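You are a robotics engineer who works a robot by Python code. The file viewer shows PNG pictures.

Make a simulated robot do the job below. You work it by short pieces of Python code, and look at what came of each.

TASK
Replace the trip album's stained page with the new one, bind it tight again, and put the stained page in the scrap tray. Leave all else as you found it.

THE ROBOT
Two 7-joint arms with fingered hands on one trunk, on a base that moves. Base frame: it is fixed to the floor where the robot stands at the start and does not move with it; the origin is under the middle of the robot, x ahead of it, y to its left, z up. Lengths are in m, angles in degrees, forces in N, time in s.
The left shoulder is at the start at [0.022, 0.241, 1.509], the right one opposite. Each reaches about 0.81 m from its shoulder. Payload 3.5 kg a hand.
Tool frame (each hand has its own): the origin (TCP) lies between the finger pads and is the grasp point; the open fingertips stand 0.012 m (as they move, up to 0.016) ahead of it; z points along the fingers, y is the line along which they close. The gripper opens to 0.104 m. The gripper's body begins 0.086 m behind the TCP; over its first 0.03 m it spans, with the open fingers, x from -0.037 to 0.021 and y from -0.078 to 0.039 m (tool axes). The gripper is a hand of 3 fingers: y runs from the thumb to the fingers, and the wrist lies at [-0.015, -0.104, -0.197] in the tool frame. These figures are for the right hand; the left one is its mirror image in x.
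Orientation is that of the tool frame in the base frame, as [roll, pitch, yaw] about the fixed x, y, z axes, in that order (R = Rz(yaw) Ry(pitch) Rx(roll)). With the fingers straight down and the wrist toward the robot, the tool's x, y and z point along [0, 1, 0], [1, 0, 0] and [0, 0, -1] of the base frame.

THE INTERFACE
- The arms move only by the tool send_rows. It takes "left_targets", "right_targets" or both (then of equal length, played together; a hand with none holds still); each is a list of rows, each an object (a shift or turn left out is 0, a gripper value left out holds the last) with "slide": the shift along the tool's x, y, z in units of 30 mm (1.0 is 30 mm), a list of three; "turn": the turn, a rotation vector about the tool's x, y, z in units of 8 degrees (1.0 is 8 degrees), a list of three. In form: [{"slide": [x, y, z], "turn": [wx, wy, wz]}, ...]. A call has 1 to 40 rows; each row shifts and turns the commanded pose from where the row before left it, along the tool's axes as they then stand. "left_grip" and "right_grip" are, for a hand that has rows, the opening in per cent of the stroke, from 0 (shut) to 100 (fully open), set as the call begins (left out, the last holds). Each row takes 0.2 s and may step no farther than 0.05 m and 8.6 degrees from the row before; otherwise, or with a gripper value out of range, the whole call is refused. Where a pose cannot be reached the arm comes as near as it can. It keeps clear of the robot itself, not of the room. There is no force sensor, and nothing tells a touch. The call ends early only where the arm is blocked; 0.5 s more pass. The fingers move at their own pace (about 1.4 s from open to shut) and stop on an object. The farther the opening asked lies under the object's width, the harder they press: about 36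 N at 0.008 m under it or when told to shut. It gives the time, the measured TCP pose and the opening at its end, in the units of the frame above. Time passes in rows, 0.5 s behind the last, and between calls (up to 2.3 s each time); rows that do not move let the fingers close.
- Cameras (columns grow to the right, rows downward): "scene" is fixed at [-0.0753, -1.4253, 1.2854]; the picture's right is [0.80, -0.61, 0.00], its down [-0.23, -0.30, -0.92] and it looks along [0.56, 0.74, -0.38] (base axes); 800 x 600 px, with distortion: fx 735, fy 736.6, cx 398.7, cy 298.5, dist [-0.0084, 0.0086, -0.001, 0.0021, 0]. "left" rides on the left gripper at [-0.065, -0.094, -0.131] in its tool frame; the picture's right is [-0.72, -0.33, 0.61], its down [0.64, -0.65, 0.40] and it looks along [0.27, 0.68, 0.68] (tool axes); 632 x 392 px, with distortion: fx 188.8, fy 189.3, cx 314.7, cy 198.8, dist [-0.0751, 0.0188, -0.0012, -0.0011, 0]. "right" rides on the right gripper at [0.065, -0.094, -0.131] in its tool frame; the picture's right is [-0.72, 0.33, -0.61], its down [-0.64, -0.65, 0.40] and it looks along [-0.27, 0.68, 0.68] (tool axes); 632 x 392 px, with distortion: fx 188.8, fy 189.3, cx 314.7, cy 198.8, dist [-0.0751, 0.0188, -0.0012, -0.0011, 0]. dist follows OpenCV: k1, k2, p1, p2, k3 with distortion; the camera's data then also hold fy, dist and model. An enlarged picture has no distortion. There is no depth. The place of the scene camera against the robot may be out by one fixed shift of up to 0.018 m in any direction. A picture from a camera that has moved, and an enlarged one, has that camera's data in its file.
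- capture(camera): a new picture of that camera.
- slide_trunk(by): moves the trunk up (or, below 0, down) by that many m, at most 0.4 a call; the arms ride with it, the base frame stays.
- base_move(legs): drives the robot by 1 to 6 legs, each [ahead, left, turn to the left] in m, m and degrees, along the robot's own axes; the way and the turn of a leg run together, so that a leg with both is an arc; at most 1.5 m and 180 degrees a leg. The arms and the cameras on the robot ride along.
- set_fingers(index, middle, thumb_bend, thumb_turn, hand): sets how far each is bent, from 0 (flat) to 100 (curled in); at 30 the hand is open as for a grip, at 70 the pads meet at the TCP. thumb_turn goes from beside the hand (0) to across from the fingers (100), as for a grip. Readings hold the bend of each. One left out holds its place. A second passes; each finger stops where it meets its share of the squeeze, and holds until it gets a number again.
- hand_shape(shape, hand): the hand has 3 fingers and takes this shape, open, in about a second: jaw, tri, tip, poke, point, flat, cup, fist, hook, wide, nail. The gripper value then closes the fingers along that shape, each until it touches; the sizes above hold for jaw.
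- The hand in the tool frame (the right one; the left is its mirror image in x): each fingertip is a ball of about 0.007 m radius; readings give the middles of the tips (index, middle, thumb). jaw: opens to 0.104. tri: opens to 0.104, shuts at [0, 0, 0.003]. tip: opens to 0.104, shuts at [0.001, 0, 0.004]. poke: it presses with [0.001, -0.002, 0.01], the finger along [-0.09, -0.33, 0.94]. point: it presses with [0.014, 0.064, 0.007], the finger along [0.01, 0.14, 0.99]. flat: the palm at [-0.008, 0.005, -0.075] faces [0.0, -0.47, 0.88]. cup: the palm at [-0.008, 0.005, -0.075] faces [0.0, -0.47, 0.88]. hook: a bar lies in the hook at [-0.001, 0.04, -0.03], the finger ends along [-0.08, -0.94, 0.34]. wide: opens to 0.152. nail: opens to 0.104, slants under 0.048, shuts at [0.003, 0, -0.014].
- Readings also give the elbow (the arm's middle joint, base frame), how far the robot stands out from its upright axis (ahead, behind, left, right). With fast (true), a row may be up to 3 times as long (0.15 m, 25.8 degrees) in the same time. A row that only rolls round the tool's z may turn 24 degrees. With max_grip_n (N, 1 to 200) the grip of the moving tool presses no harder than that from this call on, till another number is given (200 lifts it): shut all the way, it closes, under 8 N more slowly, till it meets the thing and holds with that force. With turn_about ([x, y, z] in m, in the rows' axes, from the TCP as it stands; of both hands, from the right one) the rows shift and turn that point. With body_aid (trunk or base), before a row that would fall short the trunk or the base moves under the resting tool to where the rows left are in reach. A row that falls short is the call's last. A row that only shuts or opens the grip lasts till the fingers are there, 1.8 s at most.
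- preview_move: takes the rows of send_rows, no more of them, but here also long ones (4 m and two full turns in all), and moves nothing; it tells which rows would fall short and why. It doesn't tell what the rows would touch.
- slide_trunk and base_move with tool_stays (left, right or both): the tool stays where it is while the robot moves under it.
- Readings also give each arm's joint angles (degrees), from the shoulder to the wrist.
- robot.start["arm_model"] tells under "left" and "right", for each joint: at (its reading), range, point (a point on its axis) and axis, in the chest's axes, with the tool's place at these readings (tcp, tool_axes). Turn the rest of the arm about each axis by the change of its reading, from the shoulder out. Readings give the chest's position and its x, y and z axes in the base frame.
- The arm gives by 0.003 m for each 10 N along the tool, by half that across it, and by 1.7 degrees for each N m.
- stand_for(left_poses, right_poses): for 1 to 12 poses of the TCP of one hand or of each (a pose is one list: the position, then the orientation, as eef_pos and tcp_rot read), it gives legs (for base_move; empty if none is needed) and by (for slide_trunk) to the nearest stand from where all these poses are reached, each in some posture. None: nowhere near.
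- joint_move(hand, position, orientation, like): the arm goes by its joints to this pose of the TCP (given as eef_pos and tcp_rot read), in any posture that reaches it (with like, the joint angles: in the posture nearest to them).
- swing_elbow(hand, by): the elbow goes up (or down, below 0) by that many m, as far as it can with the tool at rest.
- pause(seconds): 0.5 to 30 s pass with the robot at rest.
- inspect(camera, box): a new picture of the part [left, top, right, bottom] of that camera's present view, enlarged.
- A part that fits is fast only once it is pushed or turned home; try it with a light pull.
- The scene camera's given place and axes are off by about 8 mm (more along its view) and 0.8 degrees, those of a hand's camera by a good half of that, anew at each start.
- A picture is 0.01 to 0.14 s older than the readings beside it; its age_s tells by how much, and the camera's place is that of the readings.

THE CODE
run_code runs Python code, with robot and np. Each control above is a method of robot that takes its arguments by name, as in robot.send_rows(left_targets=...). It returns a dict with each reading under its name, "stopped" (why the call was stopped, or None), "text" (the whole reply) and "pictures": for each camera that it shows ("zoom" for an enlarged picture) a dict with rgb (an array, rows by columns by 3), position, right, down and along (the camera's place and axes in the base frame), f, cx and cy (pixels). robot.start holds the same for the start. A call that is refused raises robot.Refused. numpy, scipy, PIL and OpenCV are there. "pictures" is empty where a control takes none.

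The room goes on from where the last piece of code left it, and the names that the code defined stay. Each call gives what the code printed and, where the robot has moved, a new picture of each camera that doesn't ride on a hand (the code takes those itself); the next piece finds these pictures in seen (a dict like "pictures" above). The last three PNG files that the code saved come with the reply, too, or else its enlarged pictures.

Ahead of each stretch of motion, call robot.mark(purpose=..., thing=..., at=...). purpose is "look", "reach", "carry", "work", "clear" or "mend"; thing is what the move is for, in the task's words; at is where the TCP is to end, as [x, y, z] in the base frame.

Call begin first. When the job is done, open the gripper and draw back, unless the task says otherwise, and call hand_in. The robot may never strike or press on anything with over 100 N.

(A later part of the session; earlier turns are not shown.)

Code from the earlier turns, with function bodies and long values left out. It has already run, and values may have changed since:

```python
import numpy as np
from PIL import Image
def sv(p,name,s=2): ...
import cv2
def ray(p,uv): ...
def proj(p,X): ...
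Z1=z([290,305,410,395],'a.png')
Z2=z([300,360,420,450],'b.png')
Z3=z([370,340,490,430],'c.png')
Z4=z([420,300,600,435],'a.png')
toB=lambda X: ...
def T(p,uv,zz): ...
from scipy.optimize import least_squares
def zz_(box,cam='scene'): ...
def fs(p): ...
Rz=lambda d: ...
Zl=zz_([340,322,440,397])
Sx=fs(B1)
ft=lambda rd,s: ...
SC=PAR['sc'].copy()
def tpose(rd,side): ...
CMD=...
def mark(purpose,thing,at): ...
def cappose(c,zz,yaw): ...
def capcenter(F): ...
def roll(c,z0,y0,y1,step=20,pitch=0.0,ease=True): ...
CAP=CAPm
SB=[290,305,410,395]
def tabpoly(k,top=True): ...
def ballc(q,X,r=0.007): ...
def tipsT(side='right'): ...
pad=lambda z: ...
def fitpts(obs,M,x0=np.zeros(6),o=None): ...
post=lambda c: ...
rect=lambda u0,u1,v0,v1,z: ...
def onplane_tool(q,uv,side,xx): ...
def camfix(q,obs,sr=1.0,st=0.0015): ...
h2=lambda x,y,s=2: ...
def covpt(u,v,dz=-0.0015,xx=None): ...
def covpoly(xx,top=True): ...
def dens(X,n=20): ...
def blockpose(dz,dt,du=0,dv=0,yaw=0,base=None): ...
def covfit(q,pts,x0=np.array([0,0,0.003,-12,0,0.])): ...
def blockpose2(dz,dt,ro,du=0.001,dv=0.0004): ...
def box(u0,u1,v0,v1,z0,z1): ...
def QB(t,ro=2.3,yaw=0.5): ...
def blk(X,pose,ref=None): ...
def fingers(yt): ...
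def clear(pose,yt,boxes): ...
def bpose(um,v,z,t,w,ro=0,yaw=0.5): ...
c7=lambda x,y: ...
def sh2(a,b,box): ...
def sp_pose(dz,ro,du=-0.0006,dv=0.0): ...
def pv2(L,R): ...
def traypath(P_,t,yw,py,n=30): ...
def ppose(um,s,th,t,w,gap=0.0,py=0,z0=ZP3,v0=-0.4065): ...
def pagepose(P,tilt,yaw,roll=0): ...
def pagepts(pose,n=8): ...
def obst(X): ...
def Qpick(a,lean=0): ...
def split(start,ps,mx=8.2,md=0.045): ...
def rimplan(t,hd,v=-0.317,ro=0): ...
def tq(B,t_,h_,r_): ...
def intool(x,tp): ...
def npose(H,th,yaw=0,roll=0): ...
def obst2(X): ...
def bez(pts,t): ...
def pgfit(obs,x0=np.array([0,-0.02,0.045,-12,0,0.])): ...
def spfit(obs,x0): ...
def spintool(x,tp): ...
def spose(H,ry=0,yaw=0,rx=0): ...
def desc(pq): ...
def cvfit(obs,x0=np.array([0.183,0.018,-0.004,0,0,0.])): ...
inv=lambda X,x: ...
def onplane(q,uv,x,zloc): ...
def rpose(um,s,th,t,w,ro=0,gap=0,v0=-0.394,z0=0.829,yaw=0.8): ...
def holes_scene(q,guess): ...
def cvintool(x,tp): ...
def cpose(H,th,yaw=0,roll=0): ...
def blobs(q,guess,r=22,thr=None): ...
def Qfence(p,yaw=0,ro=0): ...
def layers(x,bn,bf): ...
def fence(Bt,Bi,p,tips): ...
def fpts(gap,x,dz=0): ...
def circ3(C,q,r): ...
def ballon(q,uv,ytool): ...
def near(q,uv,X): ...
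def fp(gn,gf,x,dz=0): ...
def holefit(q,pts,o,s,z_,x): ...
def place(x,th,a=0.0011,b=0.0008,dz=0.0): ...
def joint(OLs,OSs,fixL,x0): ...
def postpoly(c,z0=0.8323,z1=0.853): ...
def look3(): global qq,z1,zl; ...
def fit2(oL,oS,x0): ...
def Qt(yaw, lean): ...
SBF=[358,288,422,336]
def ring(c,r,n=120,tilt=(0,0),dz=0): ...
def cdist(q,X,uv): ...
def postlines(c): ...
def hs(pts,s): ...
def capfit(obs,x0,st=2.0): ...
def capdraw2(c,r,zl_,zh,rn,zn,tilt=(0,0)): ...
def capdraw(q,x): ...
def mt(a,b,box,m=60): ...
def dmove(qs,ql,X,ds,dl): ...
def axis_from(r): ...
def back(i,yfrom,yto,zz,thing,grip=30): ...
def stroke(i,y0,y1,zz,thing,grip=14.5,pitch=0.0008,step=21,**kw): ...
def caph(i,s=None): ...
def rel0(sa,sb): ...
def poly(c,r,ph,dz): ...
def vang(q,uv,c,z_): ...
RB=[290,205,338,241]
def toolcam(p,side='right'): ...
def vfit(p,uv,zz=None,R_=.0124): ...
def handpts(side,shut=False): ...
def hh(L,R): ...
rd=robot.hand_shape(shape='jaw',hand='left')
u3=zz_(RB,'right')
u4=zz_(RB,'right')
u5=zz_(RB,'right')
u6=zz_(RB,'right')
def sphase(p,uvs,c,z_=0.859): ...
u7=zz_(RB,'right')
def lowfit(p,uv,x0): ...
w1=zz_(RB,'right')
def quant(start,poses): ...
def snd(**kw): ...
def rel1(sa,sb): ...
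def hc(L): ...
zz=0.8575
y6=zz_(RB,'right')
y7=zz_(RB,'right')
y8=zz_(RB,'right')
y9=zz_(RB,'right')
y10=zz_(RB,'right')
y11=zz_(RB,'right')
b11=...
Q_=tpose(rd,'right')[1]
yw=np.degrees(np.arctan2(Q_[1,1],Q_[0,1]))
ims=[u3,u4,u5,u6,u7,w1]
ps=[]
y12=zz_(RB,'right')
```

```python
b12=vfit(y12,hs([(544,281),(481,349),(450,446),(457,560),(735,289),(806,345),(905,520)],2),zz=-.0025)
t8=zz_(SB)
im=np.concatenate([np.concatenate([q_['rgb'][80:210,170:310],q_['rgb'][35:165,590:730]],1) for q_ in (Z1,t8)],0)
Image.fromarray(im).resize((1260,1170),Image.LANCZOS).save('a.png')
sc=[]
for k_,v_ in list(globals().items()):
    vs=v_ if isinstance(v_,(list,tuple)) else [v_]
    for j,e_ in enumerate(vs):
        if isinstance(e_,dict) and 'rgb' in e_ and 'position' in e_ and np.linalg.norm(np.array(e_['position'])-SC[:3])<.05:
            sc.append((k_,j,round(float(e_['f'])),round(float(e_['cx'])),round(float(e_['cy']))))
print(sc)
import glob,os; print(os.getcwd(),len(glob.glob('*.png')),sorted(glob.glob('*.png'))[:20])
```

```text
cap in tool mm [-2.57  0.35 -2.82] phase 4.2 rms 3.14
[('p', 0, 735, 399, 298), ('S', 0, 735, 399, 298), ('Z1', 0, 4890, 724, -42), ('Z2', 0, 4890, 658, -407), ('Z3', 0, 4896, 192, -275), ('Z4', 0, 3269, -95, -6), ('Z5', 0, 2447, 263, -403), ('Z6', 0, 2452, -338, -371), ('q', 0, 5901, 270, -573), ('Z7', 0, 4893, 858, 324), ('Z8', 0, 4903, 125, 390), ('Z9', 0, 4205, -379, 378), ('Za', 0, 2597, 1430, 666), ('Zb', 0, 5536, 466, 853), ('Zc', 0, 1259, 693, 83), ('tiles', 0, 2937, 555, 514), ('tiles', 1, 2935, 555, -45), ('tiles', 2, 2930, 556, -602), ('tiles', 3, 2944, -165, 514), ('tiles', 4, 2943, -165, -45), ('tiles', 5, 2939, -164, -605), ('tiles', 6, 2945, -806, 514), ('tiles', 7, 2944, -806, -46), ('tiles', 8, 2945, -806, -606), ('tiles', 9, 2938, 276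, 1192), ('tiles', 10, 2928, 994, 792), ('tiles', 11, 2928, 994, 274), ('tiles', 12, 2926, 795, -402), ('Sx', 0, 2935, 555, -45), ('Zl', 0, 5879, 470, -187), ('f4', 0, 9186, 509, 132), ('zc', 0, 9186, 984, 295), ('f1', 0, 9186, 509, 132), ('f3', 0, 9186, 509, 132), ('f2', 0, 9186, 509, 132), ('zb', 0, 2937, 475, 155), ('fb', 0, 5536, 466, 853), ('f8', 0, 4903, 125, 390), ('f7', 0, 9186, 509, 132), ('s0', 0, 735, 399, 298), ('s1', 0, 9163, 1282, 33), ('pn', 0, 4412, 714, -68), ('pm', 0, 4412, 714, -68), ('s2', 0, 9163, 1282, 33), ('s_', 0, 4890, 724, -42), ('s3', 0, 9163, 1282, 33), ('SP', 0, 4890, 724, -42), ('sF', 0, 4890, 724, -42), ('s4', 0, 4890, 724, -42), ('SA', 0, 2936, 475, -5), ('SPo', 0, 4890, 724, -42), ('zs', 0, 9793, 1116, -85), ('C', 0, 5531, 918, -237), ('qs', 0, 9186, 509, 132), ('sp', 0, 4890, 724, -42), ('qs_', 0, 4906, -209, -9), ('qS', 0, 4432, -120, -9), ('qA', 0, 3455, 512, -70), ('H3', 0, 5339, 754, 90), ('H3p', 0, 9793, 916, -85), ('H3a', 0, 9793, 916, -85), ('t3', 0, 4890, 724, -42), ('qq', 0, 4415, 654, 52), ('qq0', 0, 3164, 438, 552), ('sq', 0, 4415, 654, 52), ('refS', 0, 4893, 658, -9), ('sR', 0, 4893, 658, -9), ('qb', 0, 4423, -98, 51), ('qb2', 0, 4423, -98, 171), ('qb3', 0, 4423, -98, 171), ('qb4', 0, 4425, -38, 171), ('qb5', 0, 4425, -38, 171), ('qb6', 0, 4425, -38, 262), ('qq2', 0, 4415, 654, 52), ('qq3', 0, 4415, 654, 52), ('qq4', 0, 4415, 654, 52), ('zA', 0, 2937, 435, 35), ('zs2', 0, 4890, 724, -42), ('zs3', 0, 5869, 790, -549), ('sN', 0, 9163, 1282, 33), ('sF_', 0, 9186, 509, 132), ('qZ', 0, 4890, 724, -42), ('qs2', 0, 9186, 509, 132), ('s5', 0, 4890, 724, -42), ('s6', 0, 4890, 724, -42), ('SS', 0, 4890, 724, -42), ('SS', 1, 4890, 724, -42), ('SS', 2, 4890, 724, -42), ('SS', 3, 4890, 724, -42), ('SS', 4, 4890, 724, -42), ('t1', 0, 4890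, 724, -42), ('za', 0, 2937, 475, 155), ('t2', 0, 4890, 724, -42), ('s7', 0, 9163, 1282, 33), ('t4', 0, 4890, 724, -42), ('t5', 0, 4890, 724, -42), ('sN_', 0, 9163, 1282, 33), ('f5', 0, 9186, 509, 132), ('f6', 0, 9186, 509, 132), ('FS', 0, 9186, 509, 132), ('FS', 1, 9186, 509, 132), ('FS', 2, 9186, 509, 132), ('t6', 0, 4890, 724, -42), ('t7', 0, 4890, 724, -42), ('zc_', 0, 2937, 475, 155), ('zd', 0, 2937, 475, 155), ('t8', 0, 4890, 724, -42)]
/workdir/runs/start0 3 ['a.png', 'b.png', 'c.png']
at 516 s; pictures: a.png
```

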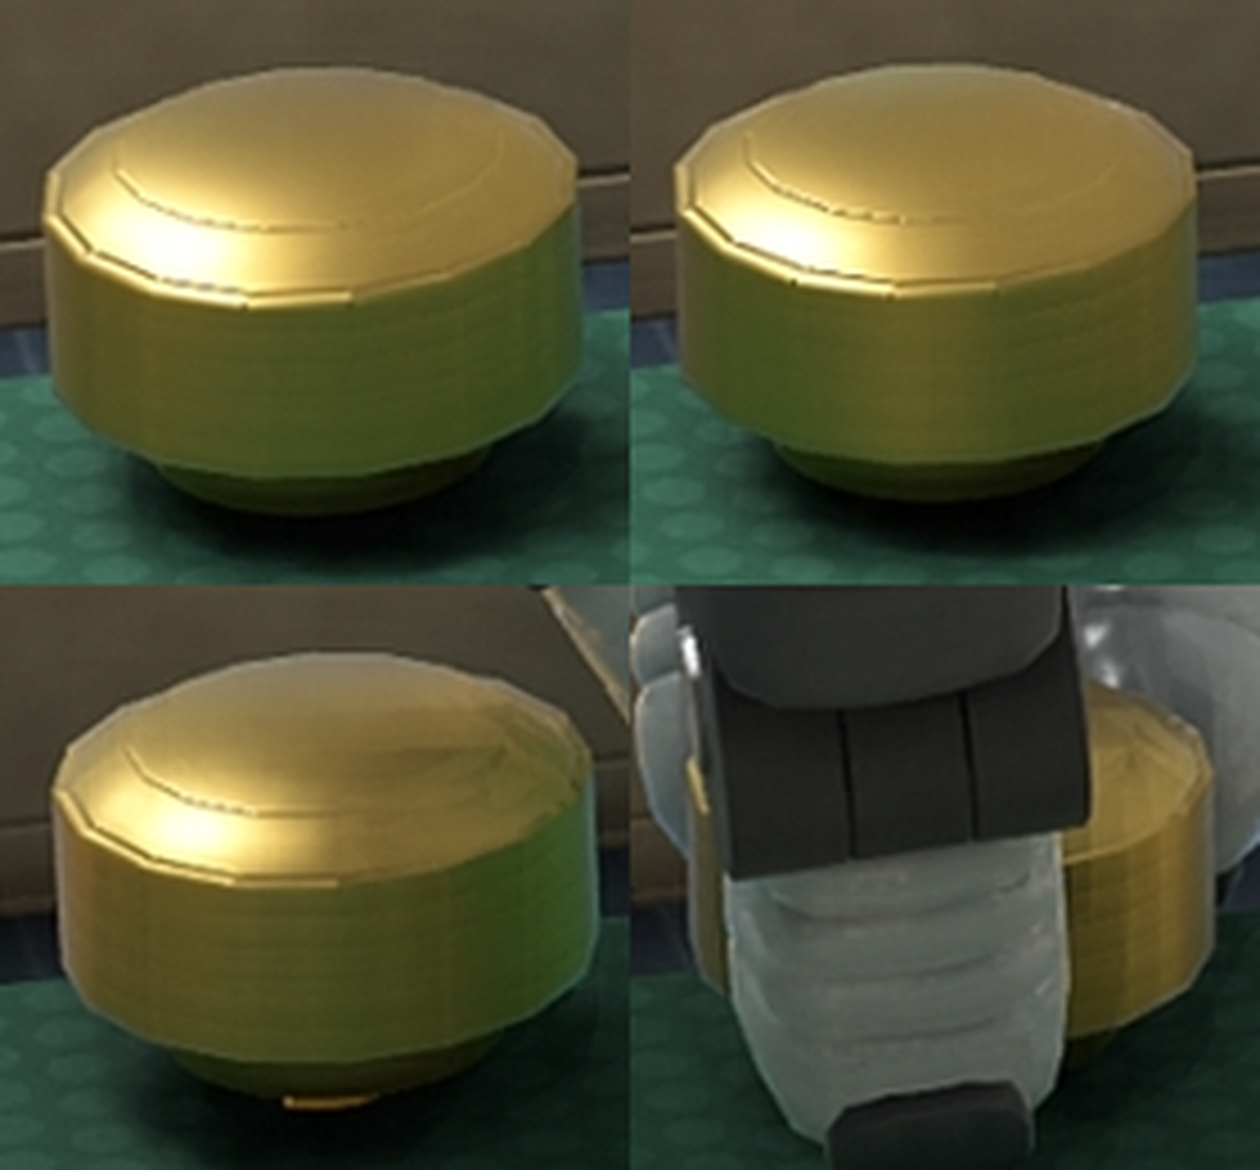

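```python
def boxof(p):
    S0=seen['scene']; q=dict(S0)
    o,d=ray(p,(-.5,-.5)); a=proj(S0,o+d)[0]; o,d=ray(p,(p['rgb'].shape[1]-.5,p['rgb'].shape[0]-.5)); b=proj(S0,o+d)[0]; return np.r_[a,b].round(1)
for n_,p_ in (('Z1',Z1),('Z2',Z2),('Z3',Z3),('Z4',Z4),('Zl',Zl),('Sx',Sx)): print(n_,boxof(p_))
bx2=[300,360,420,450]; bx3=[370,340,490,430]
N2=zz_(bx2); N3=zz_(bx3); print(N2['cx'],N2['cy'],N3['cx'],N3['cy'])
Image.fromarray(np.concatenate([np.concatenate([Z2['rgb'],N2['rgb']],1),np.concatenate([Z3['rgb'],N3['rgb']],1)],0)).save('a.png')
```

```text
Z1 [289.8 304.7 410.  395.3]
Z2 [299.8 359.7 420.  450.3]
Z3 [369.9 339.7 490.  430.2]
Z4 [419.9 299.7 599.9 435.2]
Zl [339.9 321.8 439.9 397.2]
Sx [258.8 314.7 458.5 469.1]
658.3 -407.2 191.8 -274.7
at 516 s; pictures: a.png
```

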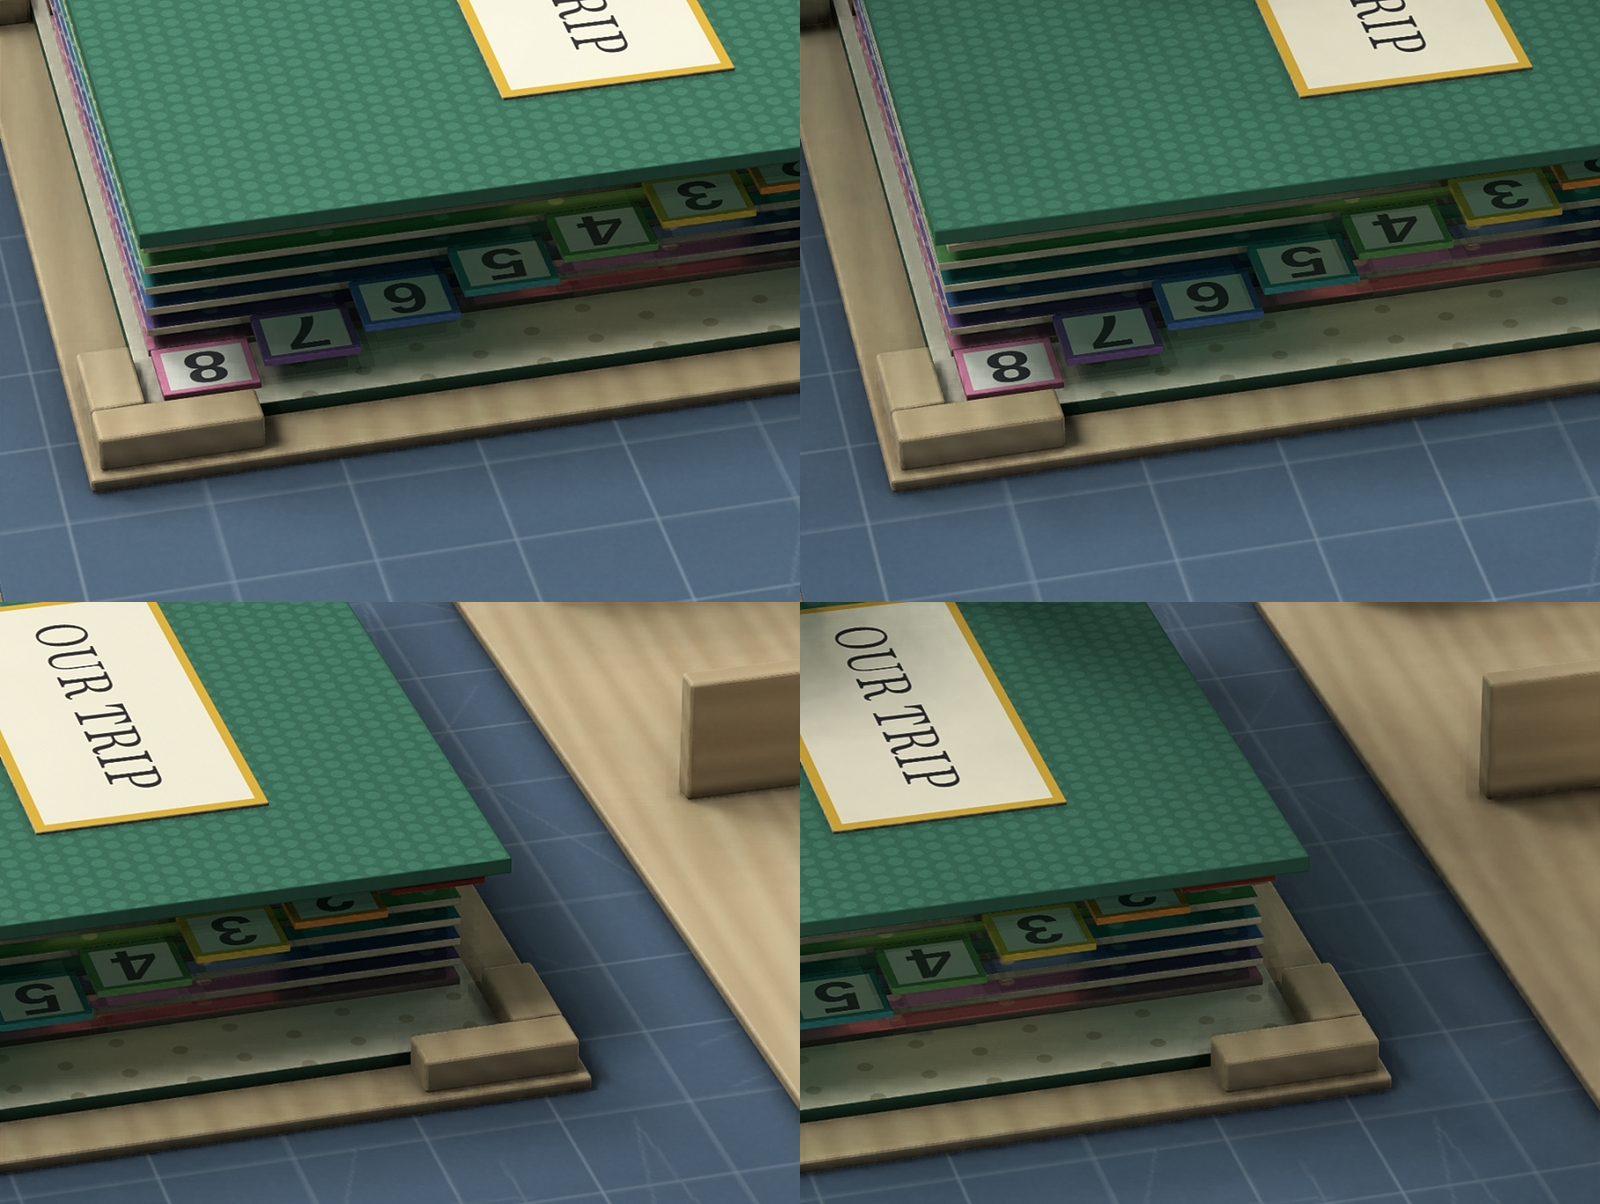

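```python
def hp(p):
    g=cv2.cvtColor(p['rgb'],cv2.COLOR_RGB2GRAY).astype(np.float32); g=np.log(g+5); return cv2.GaussianBlur(g,(0,0),.8)-cv2.GaussianBlur(g,(0,0),5)
def mth(a,b,box,m=9):
    A_,B_=hp(a),hp(b); x0,y0,x1,y1=[int(k) for k in box]; X0,Y0=max(0,x0-m),max(0,y0-m)
    r=cv2.matchTemplate(B_[Y0:y1+m,X0:x1+m],A_[y0:y1,x0:x1],cv2.TM_CCOEFF_NORMED); j,i=np.unravel_index(r.argmax(),r.shape)
    sub=lambda a,b,c:0.5*(a-c)/(a-2*b+c)
    return np.array([X0+i+(sub(r[j,i-1],r[j,i],r[j,i+1]) if 0<i<r.shape[1]-1 else 0)-x0,Y0+j+(sub(r[j-1,i],r[j,i],r[j+1,i]) if 0<j<r.shape[0]-1 else 0)-y0,r.max()])
DOTS2=[(430,377),(480,352),(531,331),(559,361),(609,340),(659,318),(689,346),(739,323),(709,293),(759,299)]
DOTS3=[(51,1077-602),(100,1055-602),(130,1078-602),(181,1051-602),(230,1027-602),(260,1057-602),(309,1034-602),(279,1006-602),(357,1012-602),(404,992-602),(437,1020-602),(453,996-602)]
def albumpose(N2,N3):
    ob=[]
    for A_,B_,D in ((Z2,N2,DOTS2),(Z3,N3,DOTS3)):
        for x_,y_ in D:
            d=mth(A_,B_,(x_-12,y_-6,x_+13,y_+7),7)
            if d[2]>.8: ob.append((fs(A_),T(fs(A_),(x_,y_),.807),d[:2]))
    def mv(X,x): return np.r_[x[:2]+Rz(x[2])[:2,:2]@(X[:2]-[.667,-.49])+[.667,-.49],X[2]]
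    # the back cover's near edge, across it only
    ed=[]
    for y_ in (30,100,170,240,310):
        x_=int(38+(y_-10)*.287); d=mth(Z2,N2,(x_-7,y_-14,x_+10,y_+14),7); ed.append((T(fs(Z2),(x_,y_),.807),d[0]-.287*d[1],d[2]))
    def f_(x):
        r=[proj(q,toB(mv(X,x)))[0]-proj(q,toB(X))[0]-d for q,X,d in ob]; e=[]
        for X,d,c in ed:
            s=proj(fs(Z2),toB(mv(X,x)))[0]-proj(fs(Z2),toB(X))[0]; e.append(s[0]-.287*s[1]-d)
        return np.r_[np.concatenate(r),e]
    s=least_squares(f_,np.zeros(3),x_scale=[1e-3,1e-3,1],loss='soft_l1',f_scale=.3); print(len(ob),'du dv mm',(s.x[:2]*1e3).round(2),'yaw %.2f'%s.x[2],'rms %.2f'%np.sqrt((s.fun**2).mean()),s.fun[-5:].round(2))
    return lambda X:mv(X,s.x)
mvA=albumpose(N2,N3)
def capdz(t,i,boxes,mvA):
    X=np.array([[0.6216,-0.4186,.855],[0.7115,-0.4188,.855]][i]); q=fs(Z1); e=proj(q,toB(mvA(X)))[0]-proj(q,toB(X))[0]; k=(proj(q,toB(X+[0,0,.001]))[0]-proj(q,toB(X))[0])[1]
    print('cap',i,'album alone would shift it by',e.round(2))
    for nm,bx in boxes:
        d=mth(Z1,t,bx,8); print('  ',nm,d.round(2),'higher by mm %.2f'%((d[1]-e[1])/k))
BXN=[('dome',(205,90,275,108)),('rim',(200,138,280,153)),('lower',(200,176,280,189)),('all',(178,90,302,190))]
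capdz(t8,0,BXN,mvA)
capdz(t8,1,[('right side',(688,58,722,132))],mvA)
```

```text
21 du dv mm [ 0.24 -0.3 ] yaw -0.25 rms 1.73 [-0.11  0.08  0.05  0.07  0.17]
cap 0 album alone would shift it by [ 2.66 -0.09]
   dome [2.76 0.1  0.98] higher by mm -0.04
   rim [ 1.51 -0.95  0.82] higher by mm 0.20
   lower [ 2.7  -0.06  0.94] higher by mm -0.01
   all [ 2.78 -0.14  0.76] higher by mm 0.01
cap 1 album alone would shift it by [3.02 0.65]
   right side [3.19 1.26 0.52] higher by mm -0.14
at 516 s; pictures: none, as the robot has not moved
```

```python
OFF=np.array([-0.0001,0.0008,0.])
ps=roll(CAP[1],zz,75,114,step=16)
mark('reach','far screw cap',ps[-1][0]); snd(R=[CMD['right']]*2+ps,rg=27)
y13=zz_(RB,'right'); sv(y13,'b.png',2)
t9=zz_(SB); N2=zz_(bx2); N3=zz_(bx3); mvA=albumpose(N2,N3)
capdz(t9,0,BXN,mvA)
BXF=[('dome',(622,44,668,62)),('rim',(612,88,665,104)),('lower',(612,124,660,140)),('neck',(630,137,665,150)),('left',(597,60,640,135))]
capdz(t9,1,BXF,mvA)
im=np.concatenate([q_['rgb'][35:165,590:730] for q_ in (Z1,t9)],1)
Image.fromarray(im).resize((1680,780),Image.LANCZOS).save('a.png')
```

```text
right t 518.3 at [ 0.712  -0.4177  0.8575] err mm [-0.5  0.4 -0.1] deg [ 0.3 -0.2 -0.3] w 0.0284 q [52.0, 49.7, -85.8, 97.1, 94.7, -43.5, -63.8]
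21 du dv mm [ 0.18 -0.32] yaw -0.22 rms 1.74 [-0.11  0.01 -0.03  0.15  0.19]
cap 0 album alone would shift it by [2.25 0.04]
   dome [2.48 0.25 0.97] higher by mm -0.05
   rim [ 0.43 -0.96  0.81] higher by mm 0.23
   lower [2.37 0.16 0.94] higher by mm -0.03
   all [2.31 0.03 0.77] higher by mm 0.00
cap 1 album alone would shift it by [2.6  0.69]
   dome [2.61 0.9  0.95] higher by mm -0.05
   rim [ 1.62 -0.01  0.85] higher by mm 0.17
   lower [-0.17  0.24  0.73] higher by mm 0.11
   neck [6.36 2.95 0.73] higher by mm -0.53
   left [2.06 0.23 0.54] higher by mm 0.11
at 518 s; pictures: scene, b.png, a.png
```

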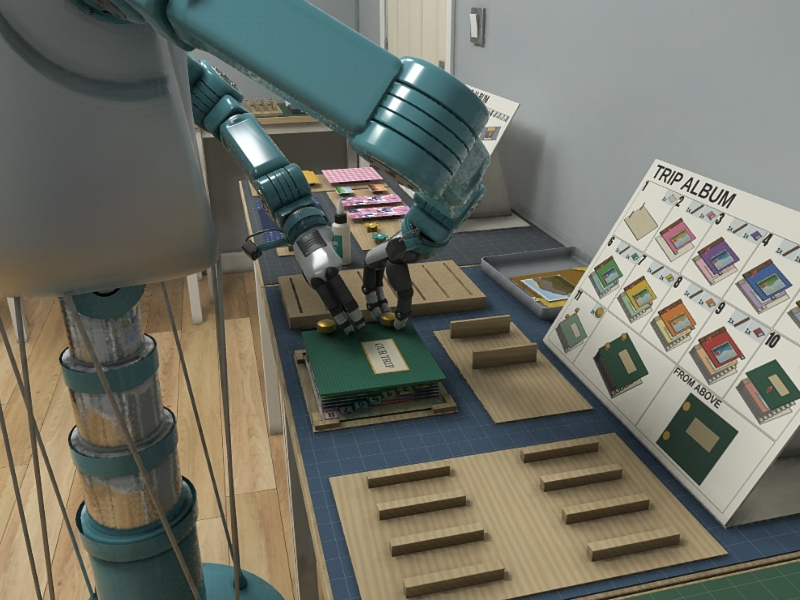

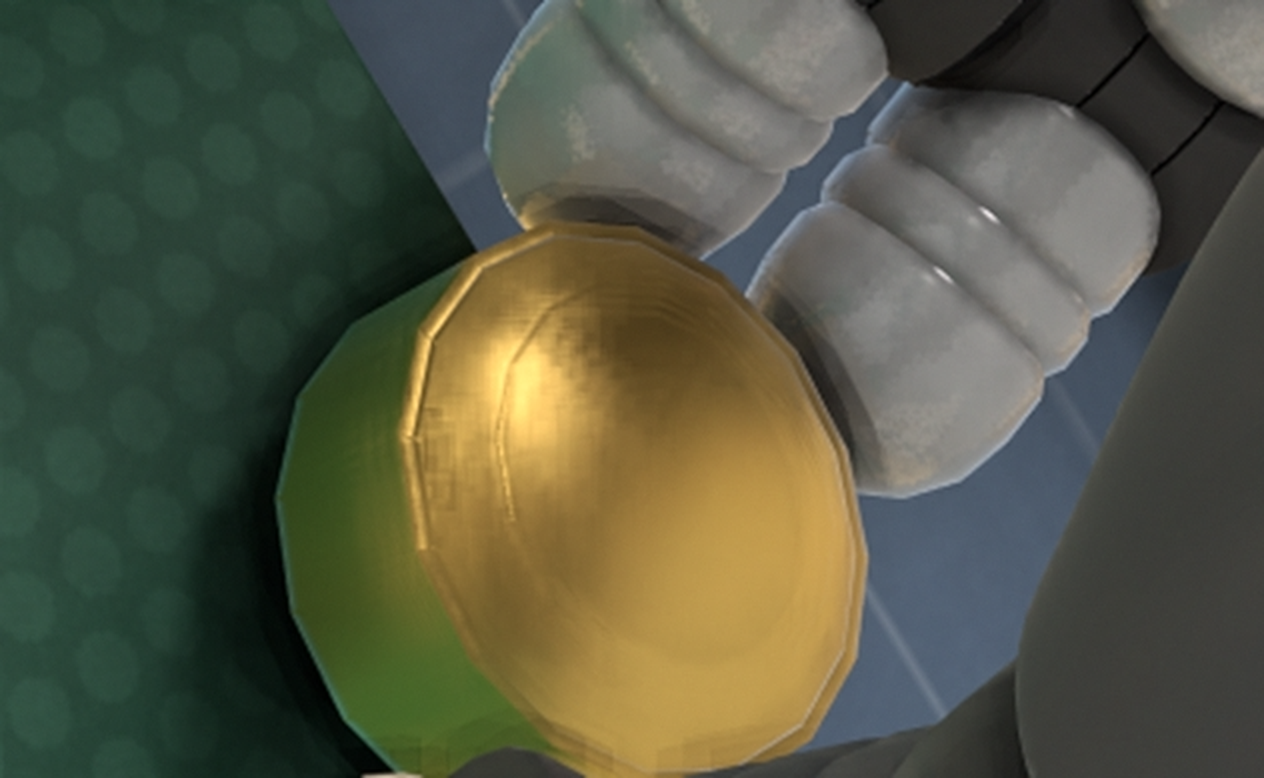

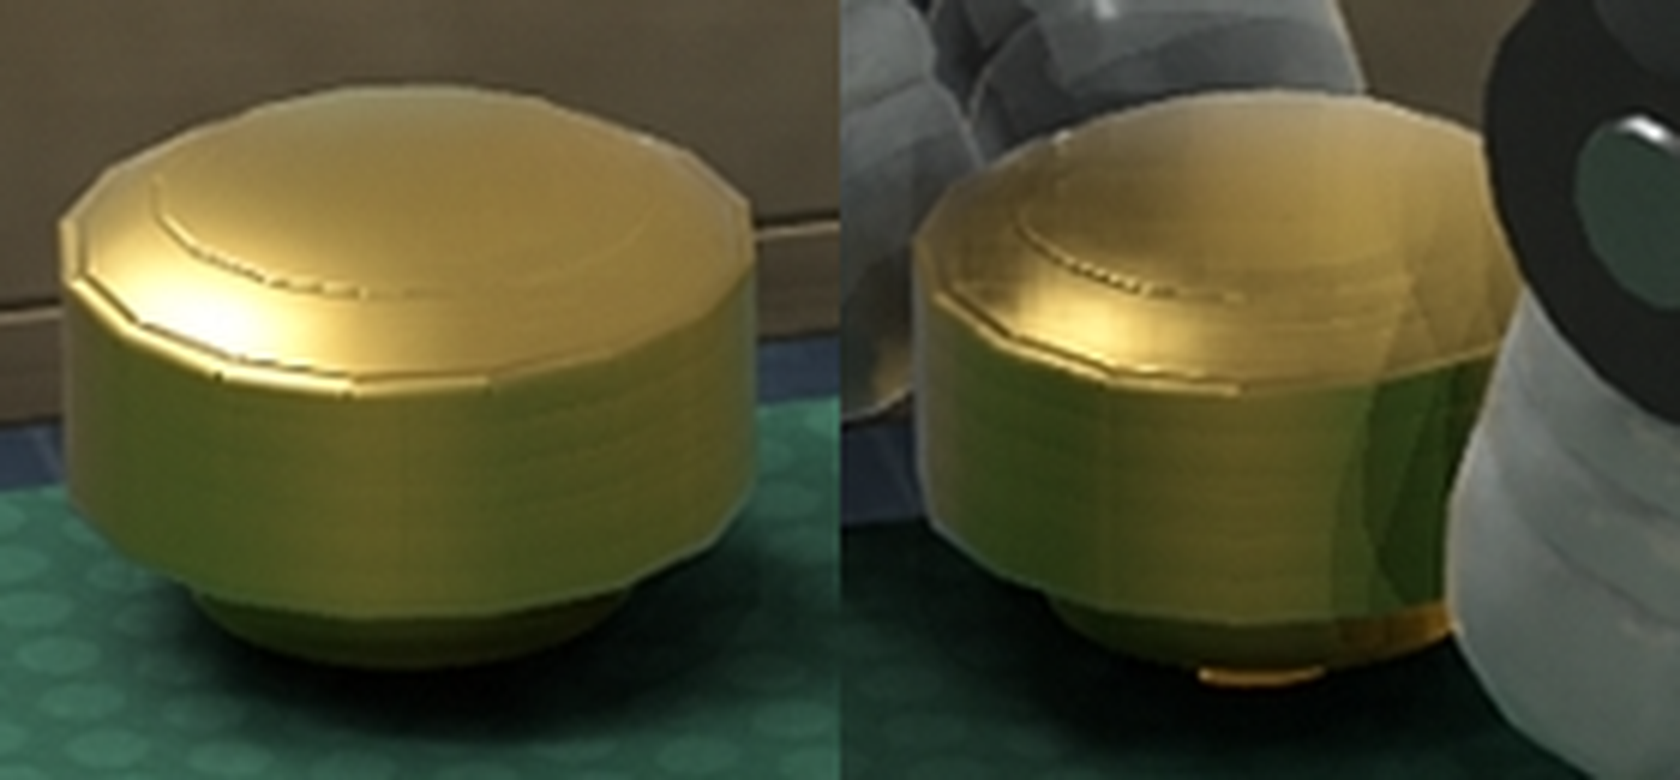

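```python
b13=vfit(y13,hs([(556,221),(473,256),(419,332),(400,437),(416,552),(641,226),(729,274),(799,348),(848,443),(868,556),(856,659),(811,740)],2))
def tph(b_,r):
    Q_=tpose(r,'right')[1]; yw=np.degrees(np.arctan2(Q_[1,1],Q_[0,1])); return round(yw,1),round(((yw+90-b_[3])+11.25)%22.5-11.25,1)
print(tph(b13,rd))
def firm(i,yaws,thing):
    out=[]; mark('work',thing,cappose(CAP[i],zz,yaws[-1])[0])
    snd(R=[CMD['right']]*3,rg=9,max_grip_n=60); out.append((zz_(RB,'right'),dict(rd)))
    for y0_,y1_ in zip(yaws[:-1],yaws[1:]):
        snd(R=[cappose(CAP[i],zz,(y0_+y1_)/2),cappose(CAP[i],zz,y1_)]); out.append((zz_(RB,'right'),dict(rd)))
        e=np.linalg.norm((tpose(rd,'right')[0]-CMD['right'][0])[:2]); print('   ',ft(rd,'right').ravel())
        if e>.0038: print('pushed aside'); break
    return out
FO=firm(1,[114,103,92,81],'far screw cap')
ims=[q_ for q_,_ in FO]; ims+= [ims[-1]]*(4-len(ims))
Image.fromarray(np.concatenate([np.concatenate([q_['rgb'][90:370,120:480] for q_ in ims[k:k+2]],1) for k in (0,2)],0)).resize((1440,1120),Image.LANCZOS).save('a.png')
```

```text
cap in tool mm [ 0.07  1.12 -2.07] phase -3.7 rms 1.05
(np.float64(113.7), np.float64(5.0))
right t 520.0 at [ 0.7118 -0.4174  0.8575] err mm [-0.7  0.7 -0.1] deg [ 0.3 -0.2 -0.4] w 0.0151 q [52.0, 49.7, -85.8, 97.2, 94.6, -43.4, -63.5]
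right t 521.0 at [ 0.7081 -0.4192  0.8578] err mm [-4.2 -0.9  0.2] deg [-0.   0.2  0.1] w 0.014 q [50.6, 52.2, -86.4, 101.5, 86.0, -37.0, -47.8]
    [ 0.006   0.013   0.0035 -0.0106  0.0142  0.0027 -0.0034 -0.0152  0.0021]
pushed aside
at 521 s; pictures: scene, a.png
```

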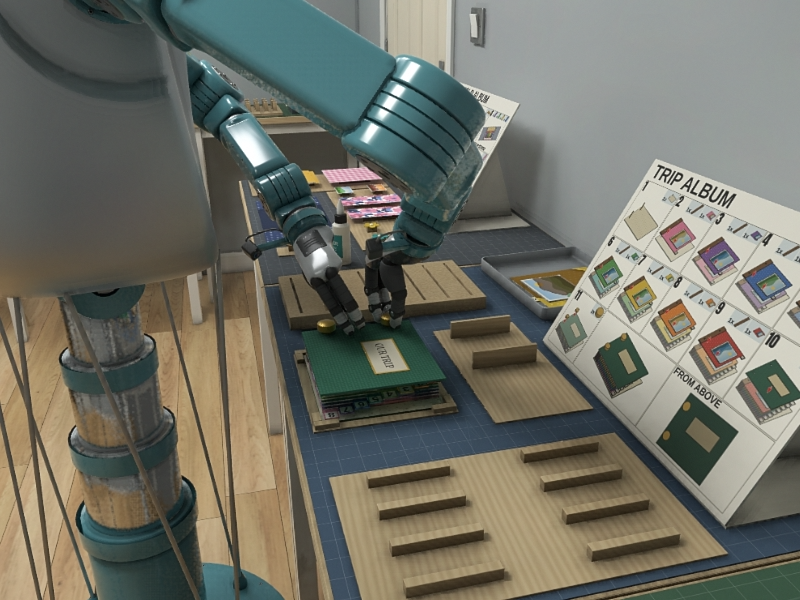

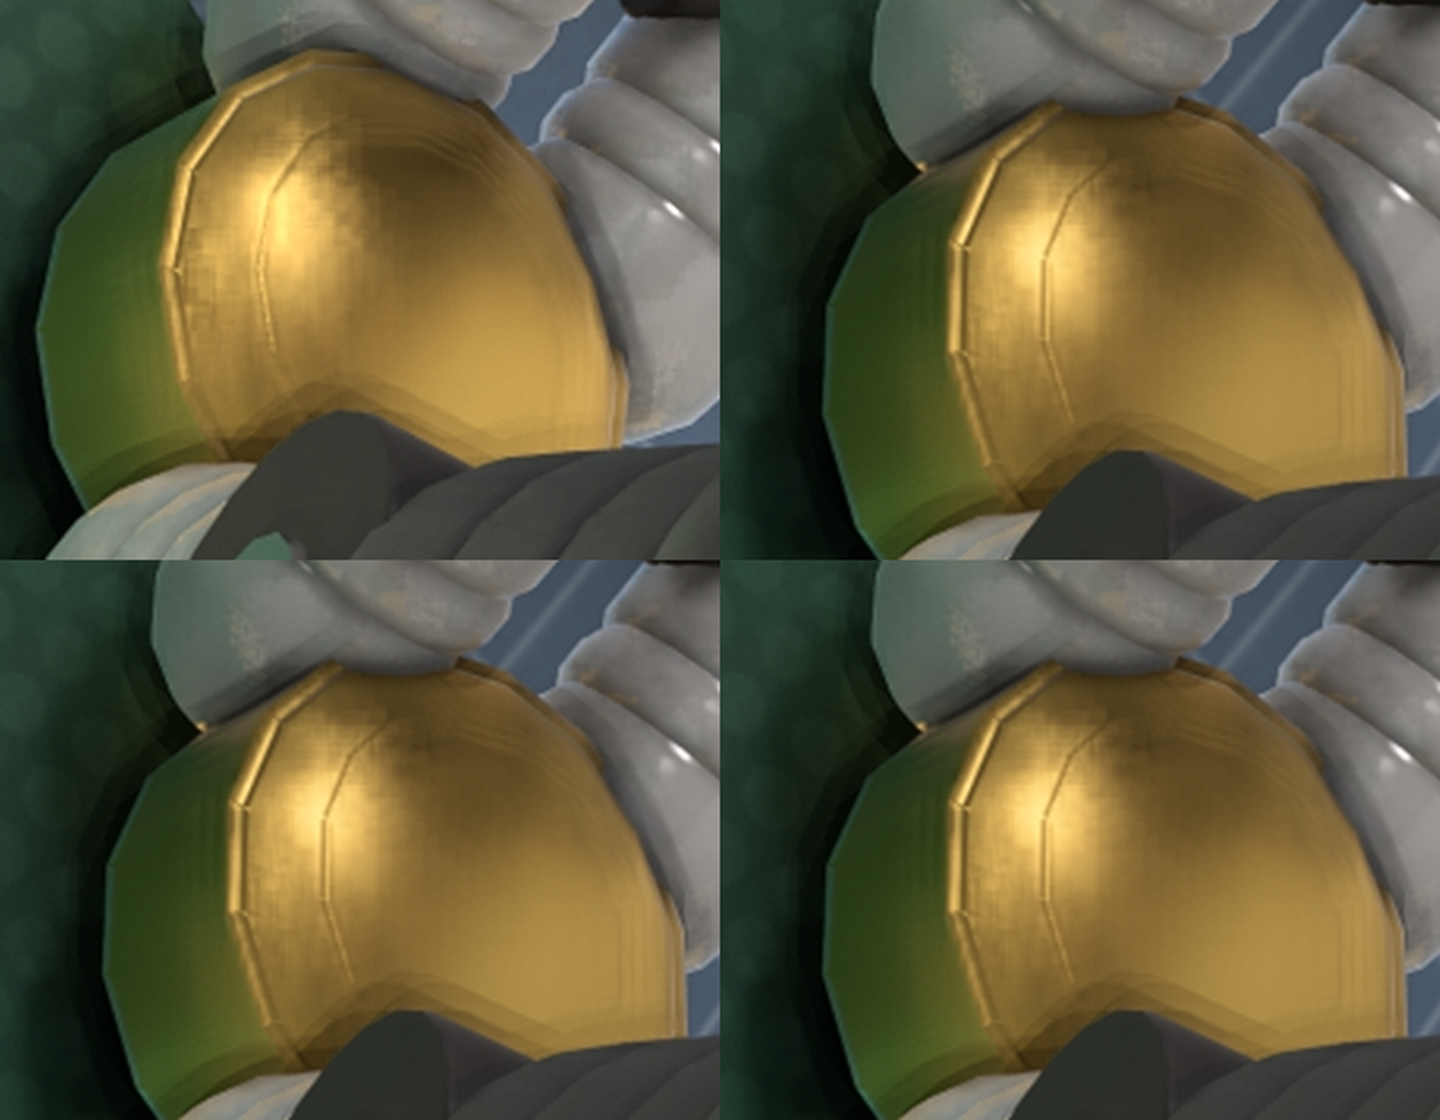

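```python
def mo(pts,ox,oy): return hs([(x_-ox,y_-oy) for x_,y_ in pts],2)+[120,90]
c0=vfit(FO[0][0],mo([(310,49),(231,88),(179,163),(162,268),(182,384),(484,100),(556,178),(628,380)],0,0),zz=-.0022); vfit(FO[0][0],mo([(109,154),(58,225),(35,329),(50,444)],0,0),zz=.0065)
c1=vfit(FO[1][0],mo([(992,155),(950,242),(948,353),(984,466),(1182,97),(1243,120),(1405,365)],720,0),zz=-.0022); vfit(FO[1][0],mo([(867,216),(827,305),(823,415),(856,530)],720,0),zz=.0065)
print(tph(c0,FO[0][1]),tph(c1,FO[1][1]))
```

```text
cap in tool mm [-0.22  0.92 -1.89] phase -4.5 rms 0.69
cap in tool mm [0.17 0.41 6.5 ] phase -3.9 rms 0.64
cap in tool mm [-3.68  1.29 -2.27] phase 10.2 rms 5.25
cap in tool mm [-3.13  1.01  6.4 ] phase 8.6 rms 0.50
(np.float64(113.6), np.float64(5.6)) (np.float64(103.1), np.float64(2.9))
at 521 s; pictures: none, as the robot has not moved
```

```python
ps=[]
for y_,o_ in ((99.5,.0002),(96,.0005)):
    OFF=np.array([o_,0.0008,0.]); ps.append(cappose(CAP[1],zz,y_))
snd(R=ps)
print(ft(rd,'right').ravel(),capcenter(ft(rd,'right')),tpose(rd,'left')[0])
y14=zz_(RB,'right'); sv(y14,'b.png',2)
```

```text
right t 521.9 at [ 0.7108 -0.4186  0.8572] err mm [-2.  -0.5 -0.4] deg [0.1 0.3 0.5] w 0.0141 q [50.5, 53.4, -87.8, 103.9, 78.9, -33.0, -36.2]
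[ 0.0084  0.0128  0.0044 -0.0106  0.0142  0.0027 -0.0027 -0.0147  0.0022] [-0.002   0.0017  0.0082] [ 0.6533 -0.4259  0.8573]
at 522 s; pictures: scene, b.png
```

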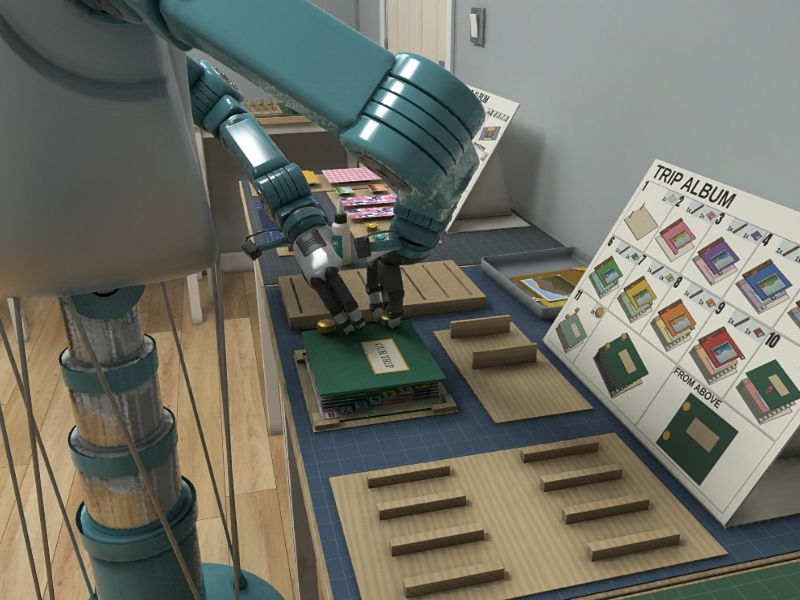

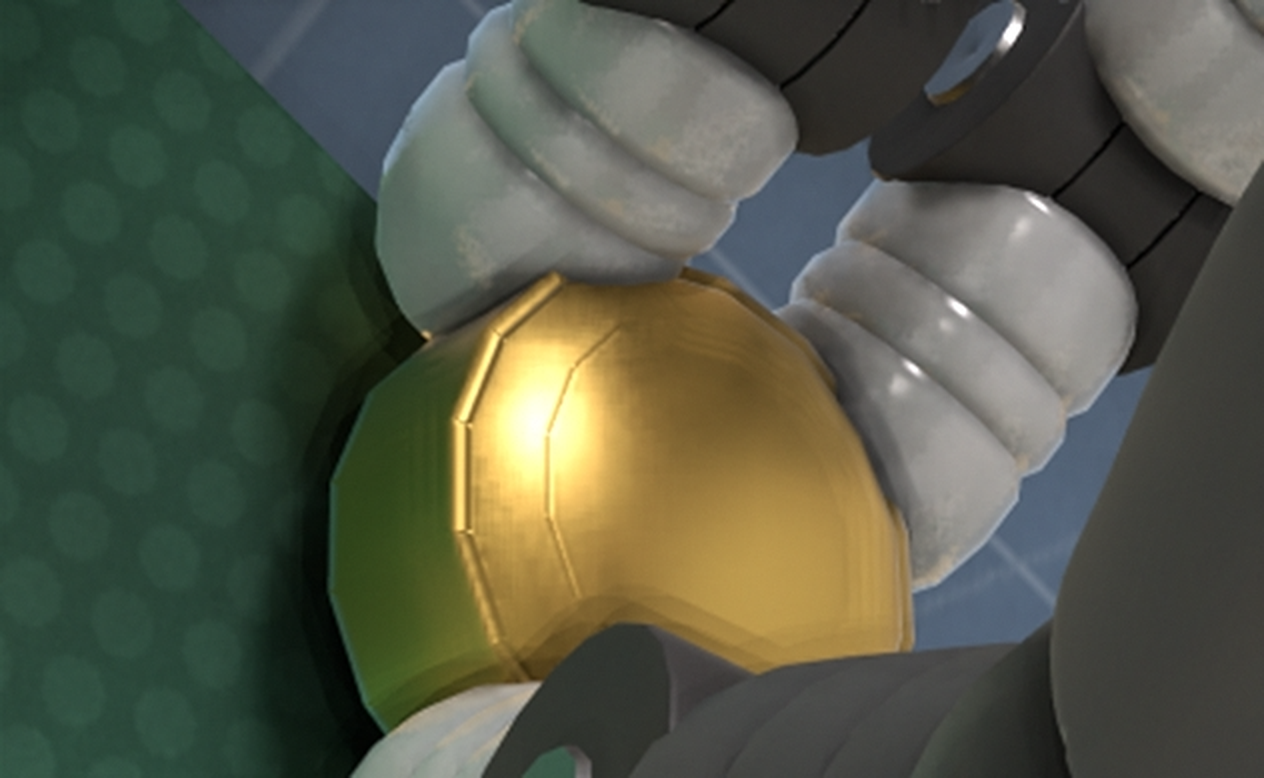

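```python
c2=vfit(y14,hs([(492,330),(453,421),(453,533),(490,646),(690,267),(909,533)],2),zz=-.0022); c2b=vfit(y14,hs([(369,394),(330,483),(329,594),(360,703)],2),zz=.0065); print(tph(c2,rd),tph(c2b,rd))
snd(R=[cappose(CAP[1],zz,92.5),cappose(CAP[1],zz,89)])
print(ft(rd,'right').ravel(),capcenter(ft(rd,'right')),tpose(rd,'left')[0])
y15=zz_(RB,'right'); sv(y15,'b.png',2)
```

```text
cap in tool mm [-2.42  1.48 -1.83] phase 5.6 rms 4.65
cap in tool mm [-2.43  0.84  6.56] phase 8.0 rms 0.63
(np.float64(96.5), np.float64(1.0)) (np.float64(96.5), np.float64(-1.4))
right t 522.8 at [ 0.7071 -0.4123  0.8575] err mm [-5.7  6.  -0.1] deg [0.3 0.3 0.2] w 0.0122 q [47.9, 53.9, -86.2, 106.9, 66.5, -31.4, -19.9]
[ 0.005   0.0086  0.0016 -0.0101  0.0109  0.0034  0.0124  0.0031 -0.0039] [-0.0053 -0.0082  0.0127] [ 0.654  -0.4256  0.8573]
at 523 s; pictures: scene, b.png
```

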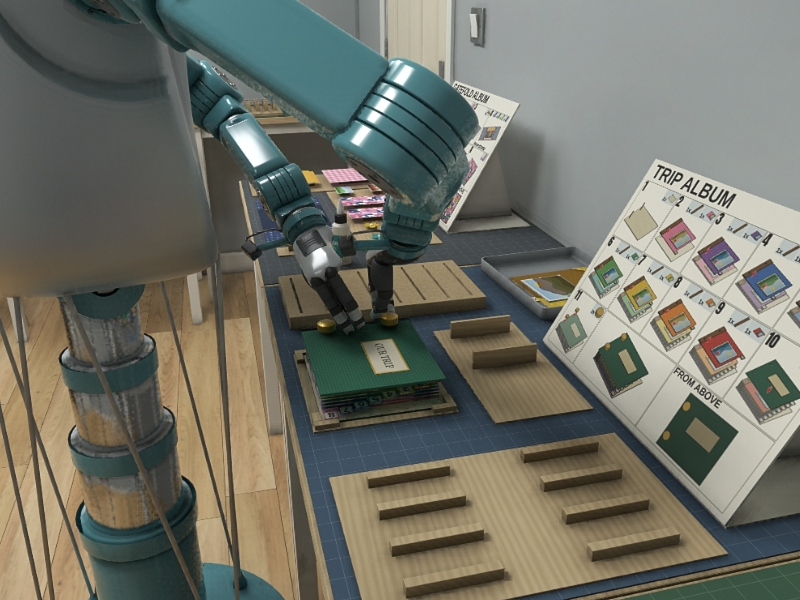

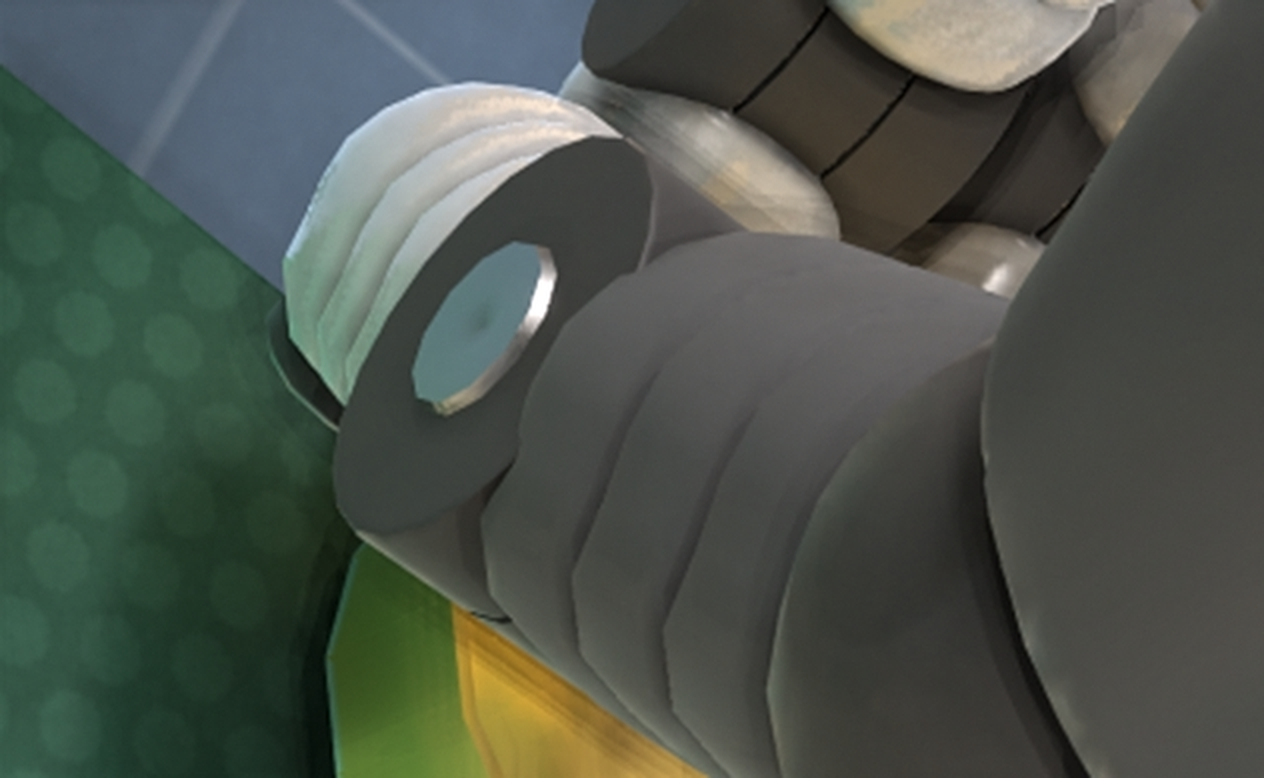

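```python
f9=zz_(SBF); sv(f9,'a.png',1.5)
Image.fromarray(f9['rgb'][280:490,260:520]).resize((1300,1050),Image.LANCZOS).save('b.png')
zl=zz_([255,200,375,290],'left'); sv(zl,'c.png',2)
```

```text
at 523 s; pictures: a.png, b.png, c.png
```

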